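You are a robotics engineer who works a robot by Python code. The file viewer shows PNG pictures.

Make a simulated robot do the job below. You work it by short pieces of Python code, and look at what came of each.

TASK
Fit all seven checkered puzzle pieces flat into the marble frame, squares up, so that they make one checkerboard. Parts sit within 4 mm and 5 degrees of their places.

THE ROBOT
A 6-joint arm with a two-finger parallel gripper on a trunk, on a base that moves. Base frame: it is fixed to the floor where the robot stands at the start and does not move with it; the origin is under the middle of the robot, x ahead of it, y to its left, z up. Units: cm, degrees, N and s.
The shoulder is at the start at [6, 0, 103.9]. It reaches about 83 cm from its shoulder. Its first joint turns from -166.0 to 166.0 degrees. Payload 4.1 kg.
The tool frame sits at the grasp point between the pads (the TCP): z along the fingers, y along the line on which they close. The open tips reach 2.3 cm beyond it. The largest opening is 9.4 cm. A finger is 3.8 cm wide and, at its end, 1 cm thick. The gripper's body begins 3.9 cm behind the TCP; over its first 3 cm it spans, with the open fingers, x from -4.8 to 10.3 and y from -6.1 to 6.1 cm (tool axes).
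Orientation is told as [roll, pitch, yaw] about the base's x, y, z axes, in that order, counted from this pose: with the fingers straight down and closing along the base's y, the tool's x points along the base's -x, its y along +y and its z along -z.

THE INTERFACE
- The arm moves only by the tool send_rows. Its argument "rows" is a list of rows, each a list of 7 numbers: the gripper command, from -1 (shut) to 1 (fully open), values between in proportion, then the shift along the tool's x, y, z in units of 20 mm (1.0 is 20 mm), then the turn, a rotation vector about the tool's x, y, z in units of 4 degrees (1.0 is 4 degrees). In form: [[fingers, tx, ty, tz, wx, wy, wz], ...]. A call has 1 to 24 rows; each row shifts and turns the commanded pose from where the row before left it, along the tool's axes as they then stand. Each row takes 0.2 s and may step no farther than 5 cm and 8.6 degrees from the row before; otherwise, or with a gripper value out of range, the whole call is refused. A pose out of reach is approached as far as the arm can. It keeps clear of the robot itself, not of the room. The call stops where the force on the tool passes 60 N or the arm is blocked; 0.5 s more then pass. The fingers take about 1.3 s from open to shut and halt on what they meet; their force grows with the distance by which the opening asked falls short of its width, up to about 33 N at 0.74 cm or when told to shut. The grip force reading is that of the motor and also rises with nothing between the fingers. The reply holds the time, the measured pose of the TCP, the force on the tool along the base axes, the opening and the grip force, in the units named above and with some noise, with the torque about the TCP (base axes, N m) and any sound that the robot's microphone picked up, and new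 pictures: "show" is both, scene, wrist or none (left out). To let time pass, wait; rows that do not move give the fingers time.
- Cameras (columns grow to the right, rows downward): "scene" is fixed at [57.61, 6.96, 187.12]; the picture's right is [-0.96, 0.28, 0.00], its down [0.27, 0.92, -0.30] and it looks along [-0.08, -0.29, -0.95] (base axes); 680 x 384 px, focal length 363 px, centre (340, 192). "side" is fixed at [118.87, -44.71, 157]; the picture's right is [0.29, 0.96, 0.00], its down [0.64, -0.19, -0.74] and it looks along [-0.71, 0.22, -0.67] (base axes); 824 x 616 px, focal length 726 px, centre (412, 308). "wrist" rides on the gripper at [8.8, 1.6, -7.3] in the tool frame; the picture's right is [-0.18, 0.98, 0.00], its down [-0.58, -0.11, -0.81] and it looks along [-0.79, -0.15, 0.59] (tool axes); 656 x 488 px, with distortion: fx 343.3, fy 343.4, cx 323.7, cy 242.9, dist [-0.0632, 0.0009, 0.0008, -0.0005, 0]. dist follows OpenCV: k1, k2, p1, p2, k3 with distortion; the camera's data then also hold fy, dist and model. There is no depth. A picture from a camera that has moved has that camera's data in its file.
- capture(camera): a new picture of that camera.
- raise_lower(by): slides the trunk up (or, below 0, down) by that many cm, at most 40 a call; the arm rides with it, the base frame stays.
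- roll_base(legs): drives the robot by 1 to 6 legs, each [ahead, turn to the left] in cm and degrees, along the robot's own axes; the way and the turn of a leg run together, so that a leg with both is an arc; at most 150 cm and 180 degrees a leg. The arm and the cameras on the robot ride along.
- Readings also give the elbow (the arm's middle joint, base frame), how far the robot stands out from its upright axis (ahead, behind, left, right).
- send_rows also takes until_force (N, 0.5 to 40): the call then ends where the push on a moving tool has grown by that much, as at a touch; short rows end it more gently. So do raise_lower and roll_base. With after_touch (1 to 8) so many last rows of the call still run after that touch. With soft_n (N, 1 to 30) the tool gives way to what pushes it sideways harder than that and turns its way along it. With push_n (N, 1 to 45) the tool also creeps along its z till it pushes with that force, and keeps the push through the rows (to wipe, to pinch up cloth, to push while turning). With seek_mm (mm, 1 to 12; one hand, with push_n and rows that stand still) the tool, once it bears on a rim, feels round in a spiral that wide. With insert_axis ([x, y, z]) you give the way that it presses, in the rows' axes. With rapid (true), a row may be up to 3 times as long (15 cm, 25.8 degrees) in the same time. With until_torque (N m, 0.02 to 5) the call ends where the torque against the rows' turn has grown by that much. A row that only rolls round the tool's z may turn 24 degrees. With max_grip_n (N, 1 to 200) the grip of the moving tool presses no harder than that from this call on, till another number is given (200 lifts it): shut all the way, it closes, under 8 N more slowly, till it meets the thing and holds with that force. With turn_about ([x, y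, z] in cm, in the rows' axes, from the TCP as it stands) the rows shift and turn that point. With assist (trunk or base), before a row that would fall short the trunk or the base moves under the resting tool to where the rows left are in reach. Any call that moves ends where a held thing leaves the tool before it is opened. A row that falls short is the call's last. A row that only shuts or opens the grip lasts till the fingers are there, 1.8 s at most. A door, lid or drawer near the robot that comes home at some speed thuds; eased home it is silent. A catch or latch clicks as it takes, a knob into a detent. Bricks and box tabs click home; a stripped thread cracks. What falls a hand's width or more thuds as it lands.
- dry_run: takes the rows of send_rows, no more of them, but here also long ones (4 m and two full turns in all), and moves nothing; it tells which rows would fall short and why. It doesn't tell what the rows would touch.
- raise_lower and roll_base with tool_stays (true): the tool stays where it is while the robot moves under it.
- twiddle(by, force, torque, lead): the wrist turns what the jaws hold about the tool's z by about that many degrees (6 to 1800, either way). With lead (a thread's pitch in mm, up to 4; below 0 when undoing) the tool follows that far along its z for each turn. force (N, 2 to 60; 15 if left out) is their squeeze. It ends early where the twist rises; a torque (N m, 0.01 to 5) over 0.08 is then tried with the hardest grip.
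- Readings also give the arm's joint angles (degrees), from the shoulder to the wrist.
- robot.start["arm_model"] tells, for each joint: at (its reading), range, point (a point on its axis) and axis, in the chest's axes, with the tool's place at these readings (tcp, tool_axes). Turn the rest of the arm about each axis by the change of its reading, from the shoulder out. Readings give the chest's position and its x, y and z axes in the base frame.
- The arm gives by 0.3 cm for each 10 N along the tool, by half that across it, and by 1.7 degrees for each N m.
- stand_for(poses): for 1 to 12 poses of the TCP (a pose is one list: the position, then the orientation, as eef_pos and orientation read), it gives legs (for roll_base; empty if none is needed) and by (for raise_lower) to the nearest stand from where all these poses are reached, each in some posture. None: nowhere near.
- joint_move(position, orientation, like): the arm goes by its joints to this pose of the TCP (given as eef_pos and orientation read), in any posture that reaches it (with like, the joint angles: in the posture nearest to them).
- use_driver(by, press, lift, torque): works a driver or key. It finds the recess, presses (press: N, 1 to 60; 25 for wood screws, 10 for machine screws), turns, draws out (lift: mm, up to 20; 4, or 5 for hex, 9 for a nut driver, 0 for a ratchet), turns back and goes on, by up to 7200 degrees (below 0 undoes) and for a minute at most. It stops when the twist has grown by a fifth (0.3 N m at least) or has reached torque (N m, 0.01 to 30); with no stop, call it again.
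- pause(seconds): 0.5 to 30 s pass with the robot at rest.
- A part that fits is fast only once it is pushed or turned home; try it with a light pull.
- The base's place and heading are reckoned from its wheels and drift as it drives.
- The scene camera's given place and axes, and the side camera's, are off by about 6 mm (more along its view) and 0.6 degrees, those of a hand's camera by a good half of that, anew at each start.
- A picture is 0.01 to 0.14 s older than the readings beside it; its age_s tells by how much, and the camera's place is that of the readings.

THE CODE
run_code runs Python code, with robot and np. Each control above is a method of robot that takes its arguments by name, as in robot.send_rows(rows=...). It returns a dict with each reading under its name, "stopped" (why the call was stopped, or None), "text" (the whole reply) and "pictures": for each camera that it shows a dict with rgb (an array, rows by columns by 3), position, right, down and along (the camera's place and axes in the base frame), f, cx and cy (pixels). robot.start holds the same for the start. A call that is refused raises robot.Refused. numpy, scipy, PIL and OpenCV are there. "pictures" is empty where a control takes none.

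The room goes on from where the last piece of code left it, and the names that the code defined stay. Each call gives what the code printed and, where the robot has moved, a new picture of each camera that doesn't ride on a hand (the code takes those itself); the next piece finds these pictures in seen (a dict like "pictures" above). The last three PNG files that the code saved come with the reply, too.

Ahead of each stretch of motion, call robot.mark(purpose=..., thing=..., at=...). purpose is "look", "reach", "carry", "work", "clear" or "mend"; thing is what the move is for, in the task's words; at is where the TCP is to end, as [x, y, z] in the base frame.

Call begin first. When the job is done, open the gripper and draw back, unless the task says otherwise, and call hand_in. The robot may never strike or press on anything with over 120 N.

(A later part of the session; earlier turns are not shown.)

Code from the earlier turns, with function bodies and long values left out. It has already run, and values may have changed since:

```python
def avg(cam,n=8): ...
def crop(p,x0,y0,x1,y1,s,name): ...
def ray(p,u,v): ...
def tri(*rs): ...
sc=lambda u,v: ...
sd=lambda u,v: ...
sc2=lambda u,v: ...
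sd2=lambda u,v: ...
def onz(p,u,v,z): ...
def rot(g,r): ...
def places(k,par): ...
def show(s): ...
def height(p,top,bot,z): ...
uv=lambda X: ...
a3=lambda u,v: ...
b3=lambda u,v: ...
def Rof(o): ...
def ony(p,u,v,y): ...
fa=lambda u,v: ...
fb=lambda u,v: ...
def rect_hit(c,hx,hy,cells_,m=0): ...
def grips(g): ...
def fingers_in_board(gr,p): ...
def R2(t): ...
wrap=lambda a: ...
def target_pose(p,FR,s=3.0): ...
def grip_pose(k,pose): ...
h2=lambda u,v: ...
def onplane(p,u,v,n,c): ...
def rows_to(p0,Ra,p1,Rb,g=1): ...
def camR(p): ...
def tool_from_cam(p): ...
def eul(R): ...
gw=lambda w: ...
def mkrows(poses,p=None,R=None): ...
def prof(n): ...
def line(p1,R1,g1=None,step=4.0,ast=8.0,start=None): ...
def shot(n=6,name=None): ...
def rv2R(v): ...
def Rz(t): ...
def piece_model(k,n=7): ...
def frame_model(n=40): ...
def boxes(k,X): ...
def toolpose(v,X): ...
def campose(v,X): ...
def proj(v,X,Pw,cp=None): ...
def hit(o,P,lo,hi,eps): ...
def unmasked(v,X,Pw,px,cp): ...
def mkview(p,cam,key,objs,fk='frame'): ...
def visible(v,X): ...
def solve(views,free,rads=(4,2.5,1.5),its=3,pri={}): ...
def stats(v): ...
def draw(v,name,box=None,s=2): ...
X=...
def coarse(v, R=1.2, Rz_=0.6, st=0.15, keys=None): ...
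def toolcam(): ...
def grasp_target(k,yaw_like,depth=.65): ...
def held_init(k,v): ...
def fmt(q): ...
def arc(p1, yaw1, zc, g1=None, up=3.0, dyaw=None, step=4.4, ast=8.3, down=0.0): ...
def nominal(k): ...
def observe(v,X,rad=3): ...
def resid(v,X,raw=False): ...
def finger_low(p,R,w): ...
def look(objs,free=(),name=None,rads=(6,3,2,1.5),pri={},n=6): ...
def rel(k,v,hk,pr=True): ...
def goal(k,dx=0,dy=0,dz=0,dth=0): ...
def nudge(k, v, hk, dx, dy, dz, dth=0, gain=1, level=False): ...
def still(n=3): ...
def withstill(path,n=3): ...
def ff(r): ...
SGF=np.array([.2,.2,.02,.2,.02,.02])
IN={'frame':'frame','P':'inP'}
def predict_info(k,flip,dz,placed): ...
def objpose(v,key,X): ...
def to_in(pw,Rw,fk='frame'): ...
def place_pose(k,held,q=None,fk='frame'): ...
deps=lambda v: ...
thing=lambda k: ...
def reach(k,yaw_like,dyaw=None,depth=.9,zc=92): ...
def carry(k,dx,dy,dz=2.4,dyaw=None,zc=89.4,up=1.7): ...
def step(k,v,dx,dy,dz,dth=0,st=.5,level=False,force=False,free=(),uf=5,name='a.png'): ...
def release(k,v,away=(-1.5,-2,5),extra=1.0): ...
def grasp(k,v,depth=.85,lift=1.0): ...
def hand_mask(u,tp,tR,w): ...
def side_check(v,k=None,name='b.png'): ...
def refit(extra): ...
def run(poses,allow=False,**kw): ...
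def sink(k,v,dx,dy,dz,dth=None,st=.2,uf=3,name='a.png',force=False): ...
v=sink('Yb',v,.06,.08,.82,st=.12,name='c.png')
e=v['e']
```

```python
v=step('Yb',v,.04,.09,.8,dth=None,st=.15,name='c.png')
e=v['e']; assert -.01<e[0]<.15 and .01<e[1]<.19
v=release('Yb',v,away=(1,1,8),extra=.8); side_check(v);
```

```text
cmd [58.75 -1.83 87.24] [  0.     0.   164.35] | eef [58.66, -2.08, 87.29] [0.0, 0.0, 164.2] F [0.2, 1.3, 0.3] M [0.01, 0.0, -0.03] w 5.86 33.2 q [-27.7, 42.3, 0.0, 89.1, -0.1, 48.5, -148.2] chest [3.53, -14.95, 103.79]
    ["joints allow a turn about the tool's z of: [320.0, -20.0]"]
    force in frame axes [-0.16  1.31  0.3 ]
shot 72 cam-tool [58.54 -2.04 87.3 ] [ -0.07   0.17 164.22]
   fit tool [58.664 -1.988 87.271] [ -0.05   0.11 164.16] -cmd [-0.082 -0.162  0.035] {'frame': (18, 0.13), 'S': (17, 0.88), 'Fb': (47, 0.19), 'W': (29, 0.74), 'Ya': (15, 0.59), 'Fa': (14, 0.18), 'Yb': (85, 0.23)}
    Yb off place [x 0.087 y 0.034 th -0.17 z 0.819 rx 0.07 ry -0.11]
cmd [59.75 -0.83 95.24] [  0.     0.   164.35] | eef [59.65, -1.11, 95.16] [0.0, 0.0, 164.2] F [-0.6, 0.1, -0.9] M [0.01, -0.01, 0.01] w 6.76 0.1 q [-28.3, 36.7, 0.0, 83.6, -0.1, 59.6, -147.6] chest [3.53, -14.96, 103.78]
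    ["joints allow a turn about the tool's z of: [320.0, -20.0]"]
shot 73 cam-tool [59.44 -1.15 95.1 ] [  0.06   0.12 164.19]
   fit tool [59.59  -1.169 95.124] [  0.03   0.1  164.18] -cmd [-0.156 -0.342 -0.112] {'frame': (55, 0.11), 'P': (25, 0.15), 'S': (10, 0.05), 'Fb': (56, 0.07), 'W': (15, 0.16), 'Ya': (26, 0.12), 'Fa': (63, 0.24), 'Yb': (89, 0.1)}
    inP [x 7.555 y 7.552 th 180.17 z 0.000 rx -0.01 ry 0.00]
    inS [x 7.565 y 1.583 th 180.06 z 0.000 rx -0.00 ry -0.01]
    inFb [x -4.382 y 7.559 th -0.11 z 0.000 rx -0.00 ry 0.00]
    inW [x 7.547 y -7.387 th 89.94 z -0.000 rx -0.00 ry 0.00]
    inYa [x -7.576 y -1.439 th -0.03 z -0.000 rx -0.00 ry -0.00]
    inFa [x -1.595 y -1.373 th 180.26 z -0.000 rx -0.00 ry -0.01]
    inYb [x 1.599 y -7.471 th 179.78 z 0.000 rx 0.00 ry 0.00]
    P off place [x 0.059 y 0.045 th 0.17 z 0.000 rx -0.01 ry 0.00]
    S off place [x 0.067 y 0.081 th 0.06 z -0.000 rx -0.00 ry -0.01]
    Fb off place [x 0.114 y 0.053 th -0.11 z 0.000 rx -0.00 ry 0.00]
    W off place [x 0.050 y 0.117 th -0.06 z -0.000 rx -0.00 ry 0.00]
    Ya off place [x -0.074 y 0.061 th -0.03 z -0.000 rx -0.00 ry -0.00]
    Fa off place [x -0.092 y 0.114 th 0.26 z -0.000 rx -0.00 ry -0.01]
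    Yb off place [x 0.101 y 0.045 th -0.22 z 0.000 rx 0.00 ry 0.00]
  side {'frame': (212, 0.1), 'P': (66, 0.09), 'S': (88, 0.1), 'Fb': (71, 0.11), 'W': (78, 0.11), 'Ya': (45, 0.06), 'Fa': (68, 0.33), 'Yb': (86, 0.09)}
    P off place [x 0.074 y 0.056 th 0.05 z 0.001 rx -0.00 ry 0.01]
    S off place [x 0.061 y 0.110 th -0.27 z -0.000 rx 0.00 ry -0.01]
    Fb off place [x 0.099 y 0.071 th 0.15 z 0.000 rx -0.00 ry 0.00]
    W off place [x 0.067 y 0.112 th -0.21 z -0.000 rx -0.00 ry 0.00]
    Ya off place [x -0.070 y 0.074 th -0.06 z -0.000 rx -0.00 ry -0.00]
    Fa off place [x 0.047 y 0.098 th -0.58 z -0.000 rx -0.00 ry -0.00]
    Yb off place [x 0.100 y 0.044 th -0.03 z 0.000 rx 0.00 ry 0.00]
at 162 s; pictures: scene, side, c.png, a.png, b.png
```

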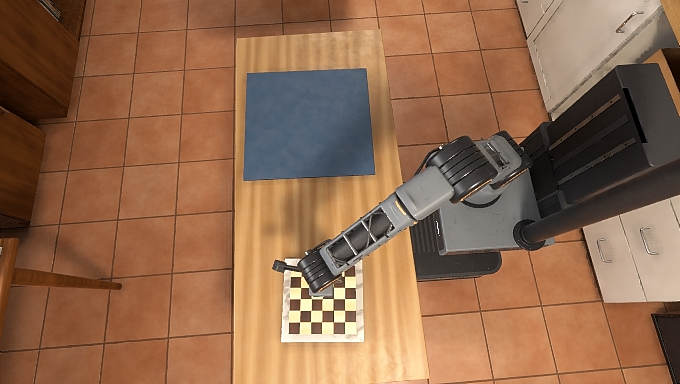

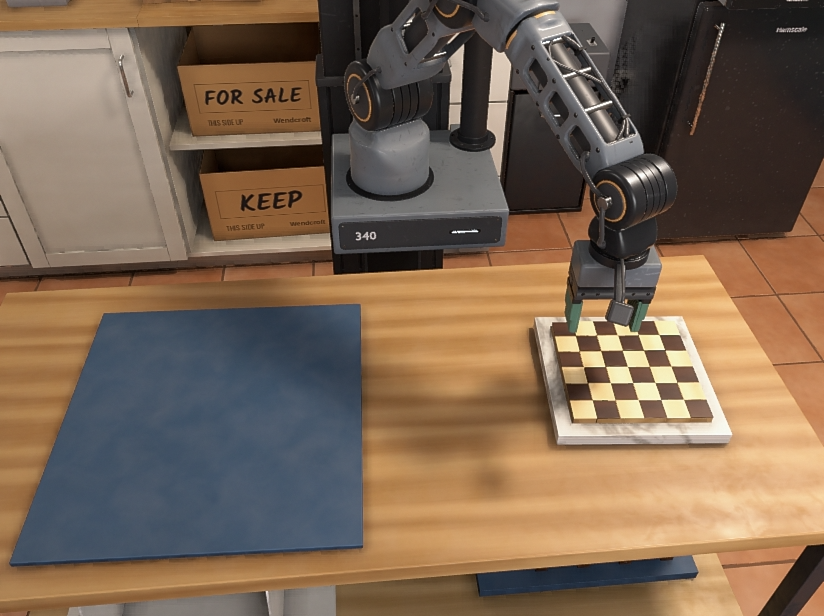

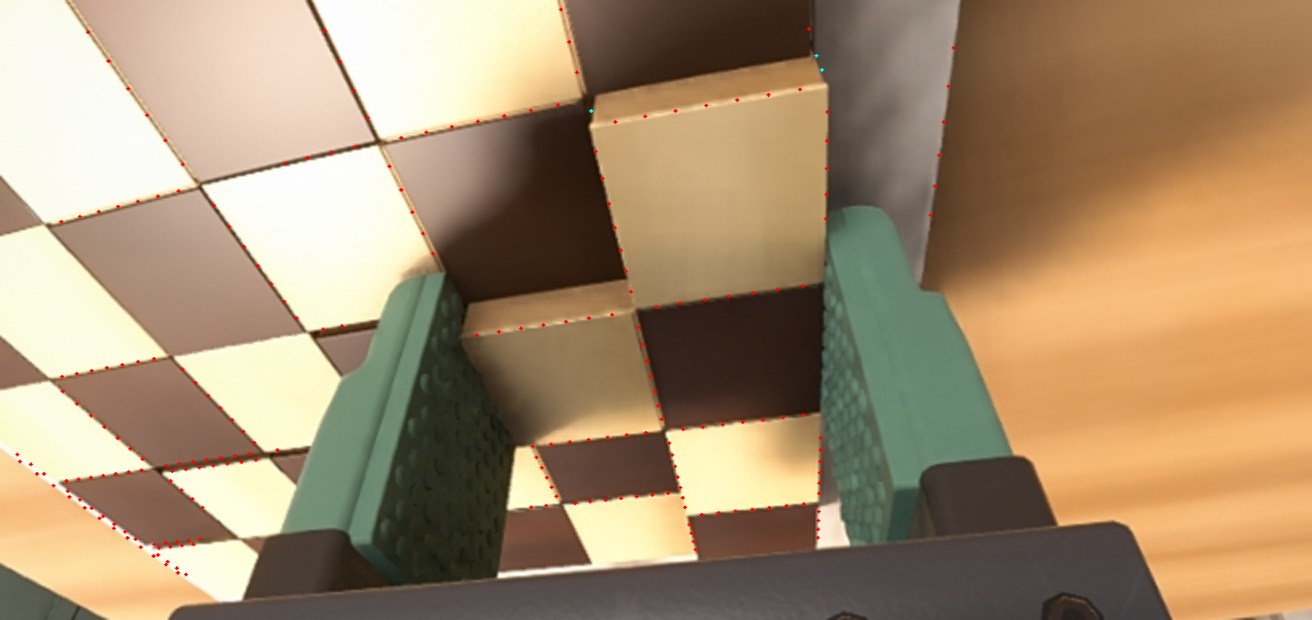

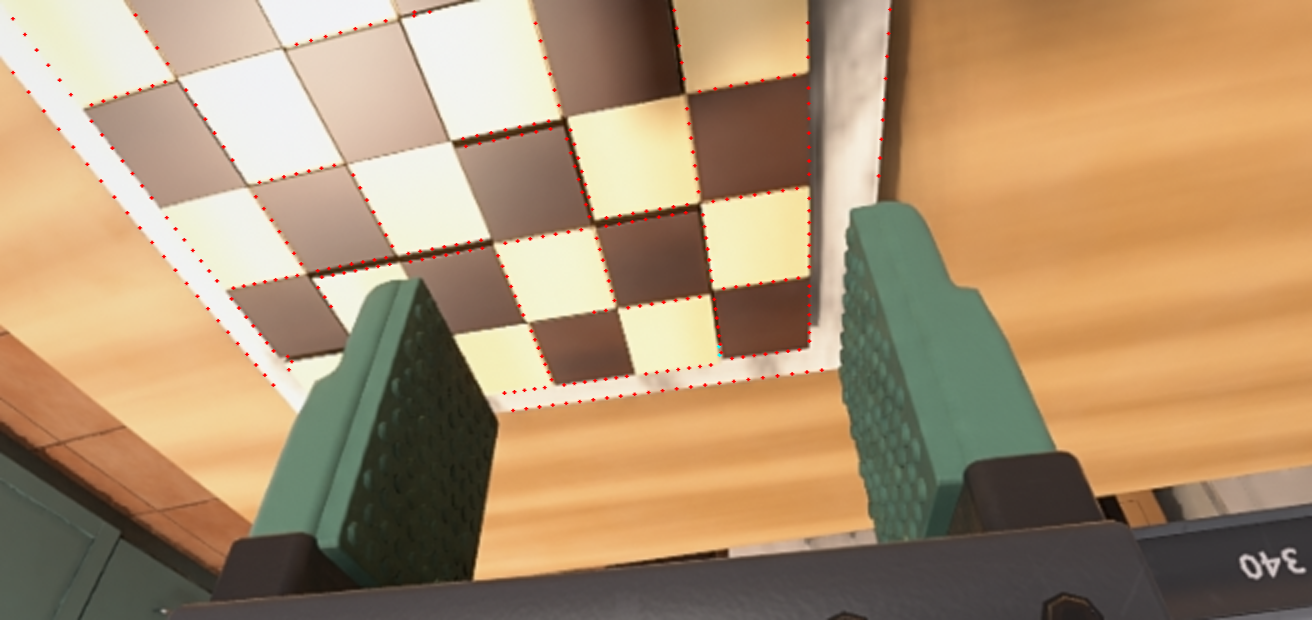

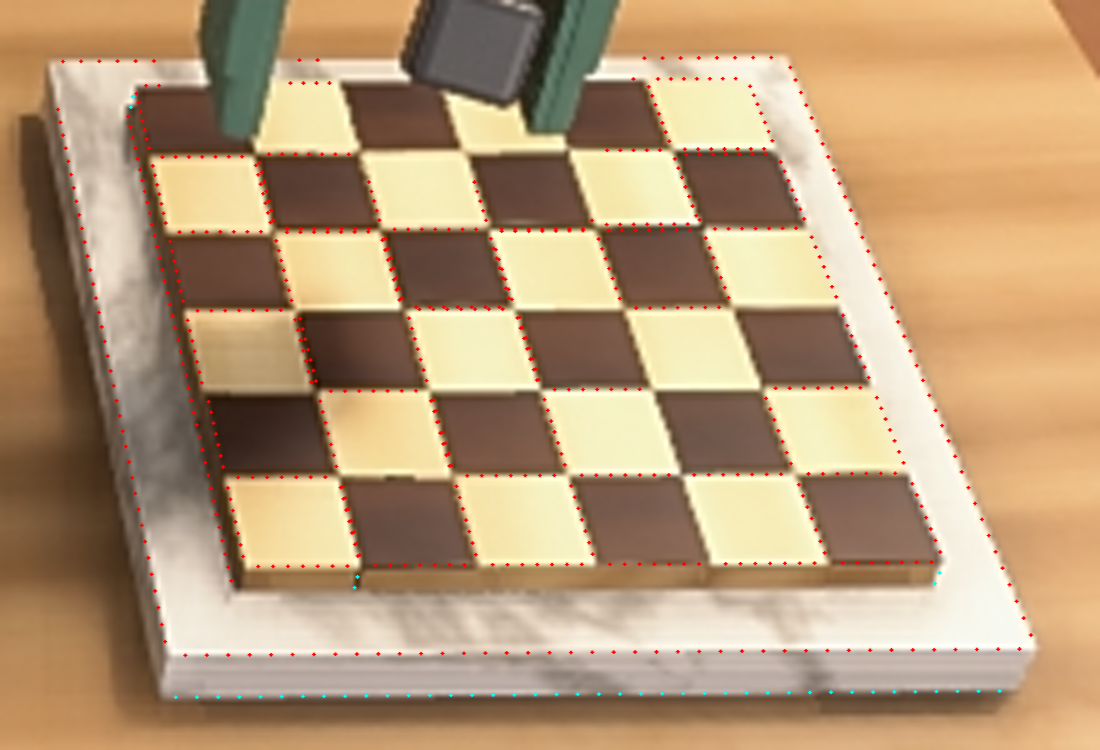

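```python
robot.mark(purpose='clear',thing='marble frame with the checkerboard',at=[45,-14,104])
run(line([45,-14,104],135,1.0,step=3.5,ast=6))
DF=avg('side',6); SF=avg('scene',6); crop(DF,520,300,750,460,5,'a.png'); crop(SF,270,245,380,355,8,'b.png')
uD=mkview(DF,'side','side',IN); uS=mkview(SF,'scene','scene',IN); fr=[q for q in IN.values() if q!='frame']
solve([uD,uS,v],fr,rads=(1.5,1.2),pri={q:(X[q].copy(),SGF) for q in fr})
for q in fr: rel(q[2:],v,q)
print(stats(uD),stats(uS))
```

```text
cmd [ 45. -14. 104.] [  0.   0. 135.] | eef [44.84, -14.25, 104.06] [0.1, 0.1, 135.0] F [-0.5, 0.6, -0.4] M [0.0, 0.0, -0.01] w 9.2 0.1 q [-14.7, 1.4, 0.0, 117.8, -0.2, 60.8, -131.9] chest [3.53, -14.96, 103.78]
    ["joints allow a turn about the tool's z of: [300.0, -40.0]"]
    P off place [x 0.048 y 0.063 th 0.26 z -0.026 rx -0.07 ry 0.25]
    S off place [x 0.060 y 0.101 th -0.14 z -0.004 rx 0.62 ry 0.01]
    Fb off place [x 0.091 y 0.082 th 0.10 z -0.037 rx -0.23 ry 0.53]
    W off place [x 0.038 y 0.128 th -0.07 z -0.034 rx -0.06 ry 0.05]
    Ya off place [x -0.074 y 0.072 th -0.05 z -0.012 rx 0.10 ry -0.16]
    Fa off place [x -0.128 y 0.129 th 0.20 z -0.073 rx 0.09 ry 0.17]
    Yb off place [x 0.104 y 0.043 th -0.18 z 0.005 rx 0.27 ry 0.10]
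{'frame': (236, 0.11), 'P': (94, 0.08), 'S': (111, 0.17), 'Fb': (76, 0.13), 'W': (63, 0.13), 'Ya': (108, 0.06), 'Fa': (77, 0.36), 'Yb': (112, 0.1)} {'frame': (168, 0.11), 'P': (80, 0.17), 'S': (97, 0.16), 'Fb': (77, 0.14), 'W': (77, 0.19), 'Ya': (116, 0.13), 'Fa': (77, 0.24), 'Yb': (85, 0.13)}
at 164 s; pictures: scene, side, a.png, b.png
```

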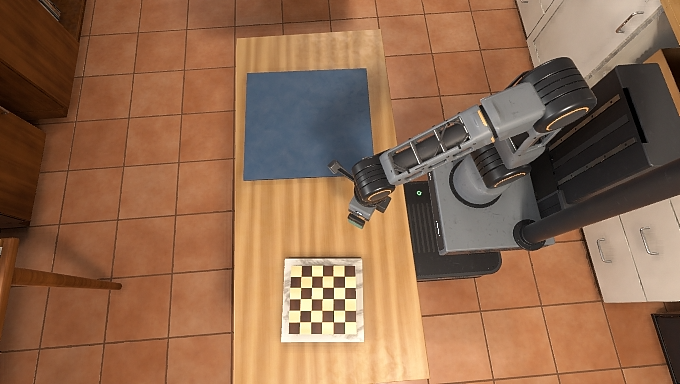

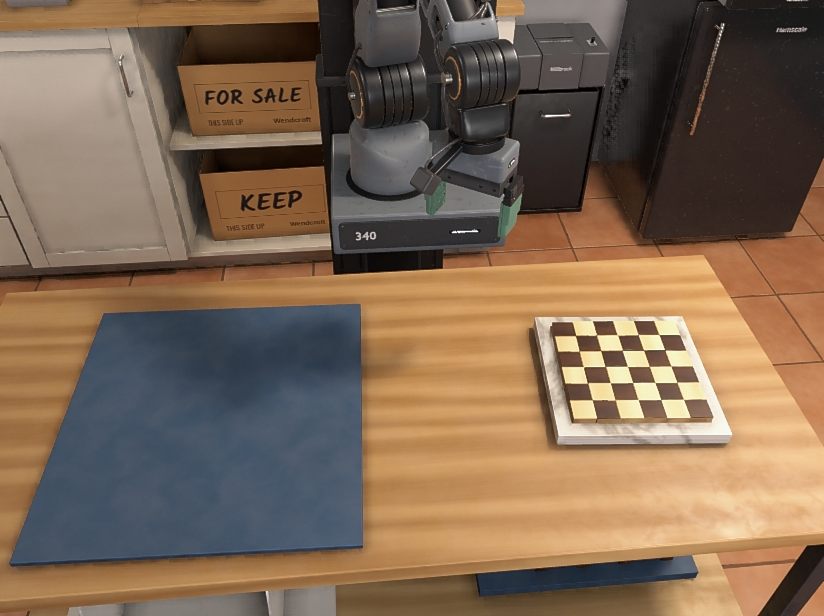

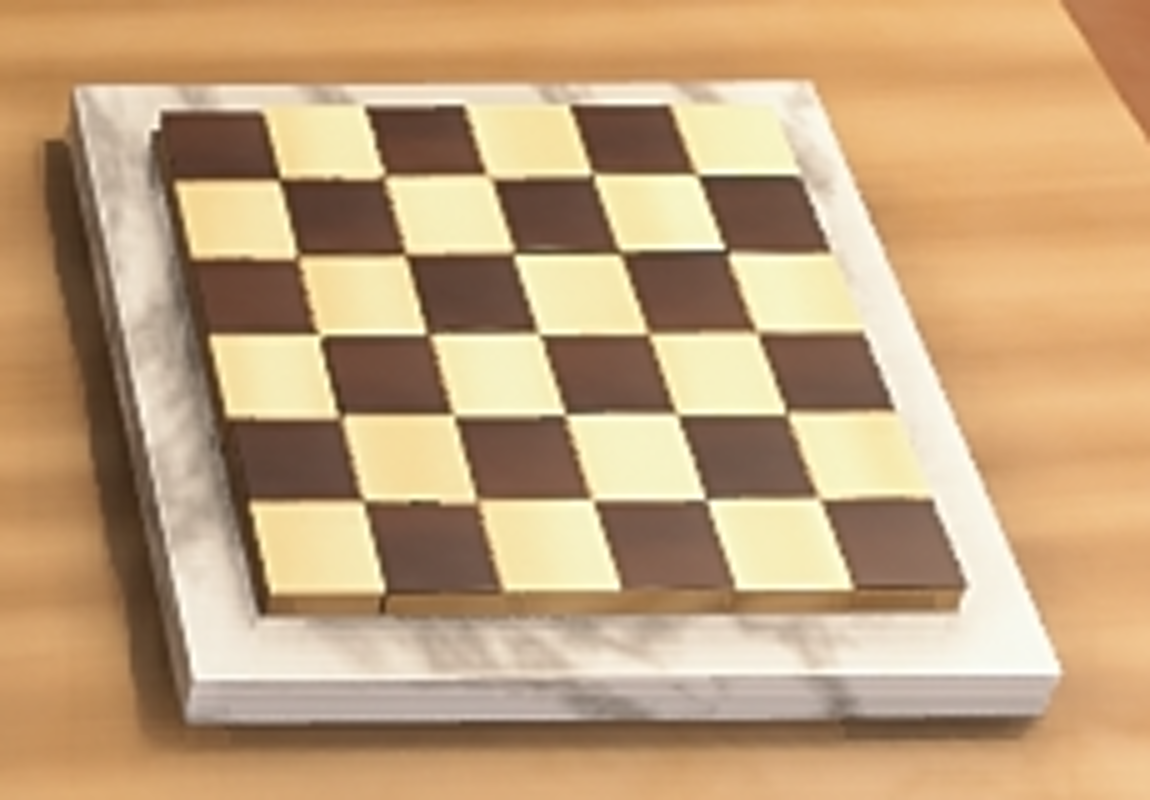

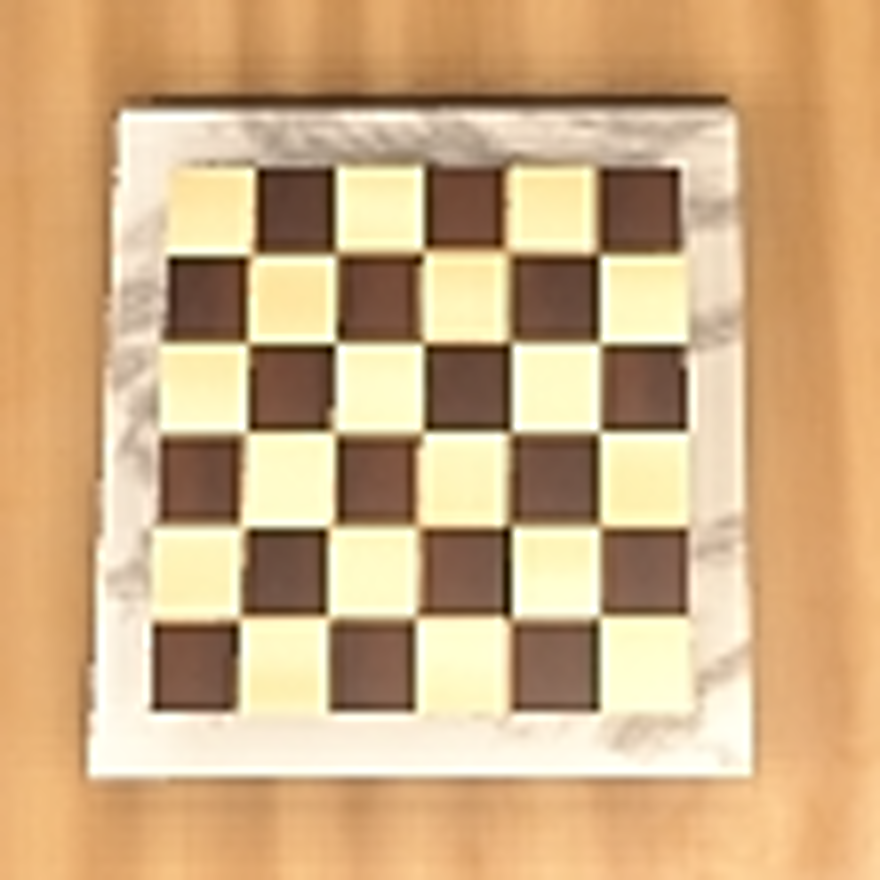

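Request:
hand_in()

```text
Handed in.
```

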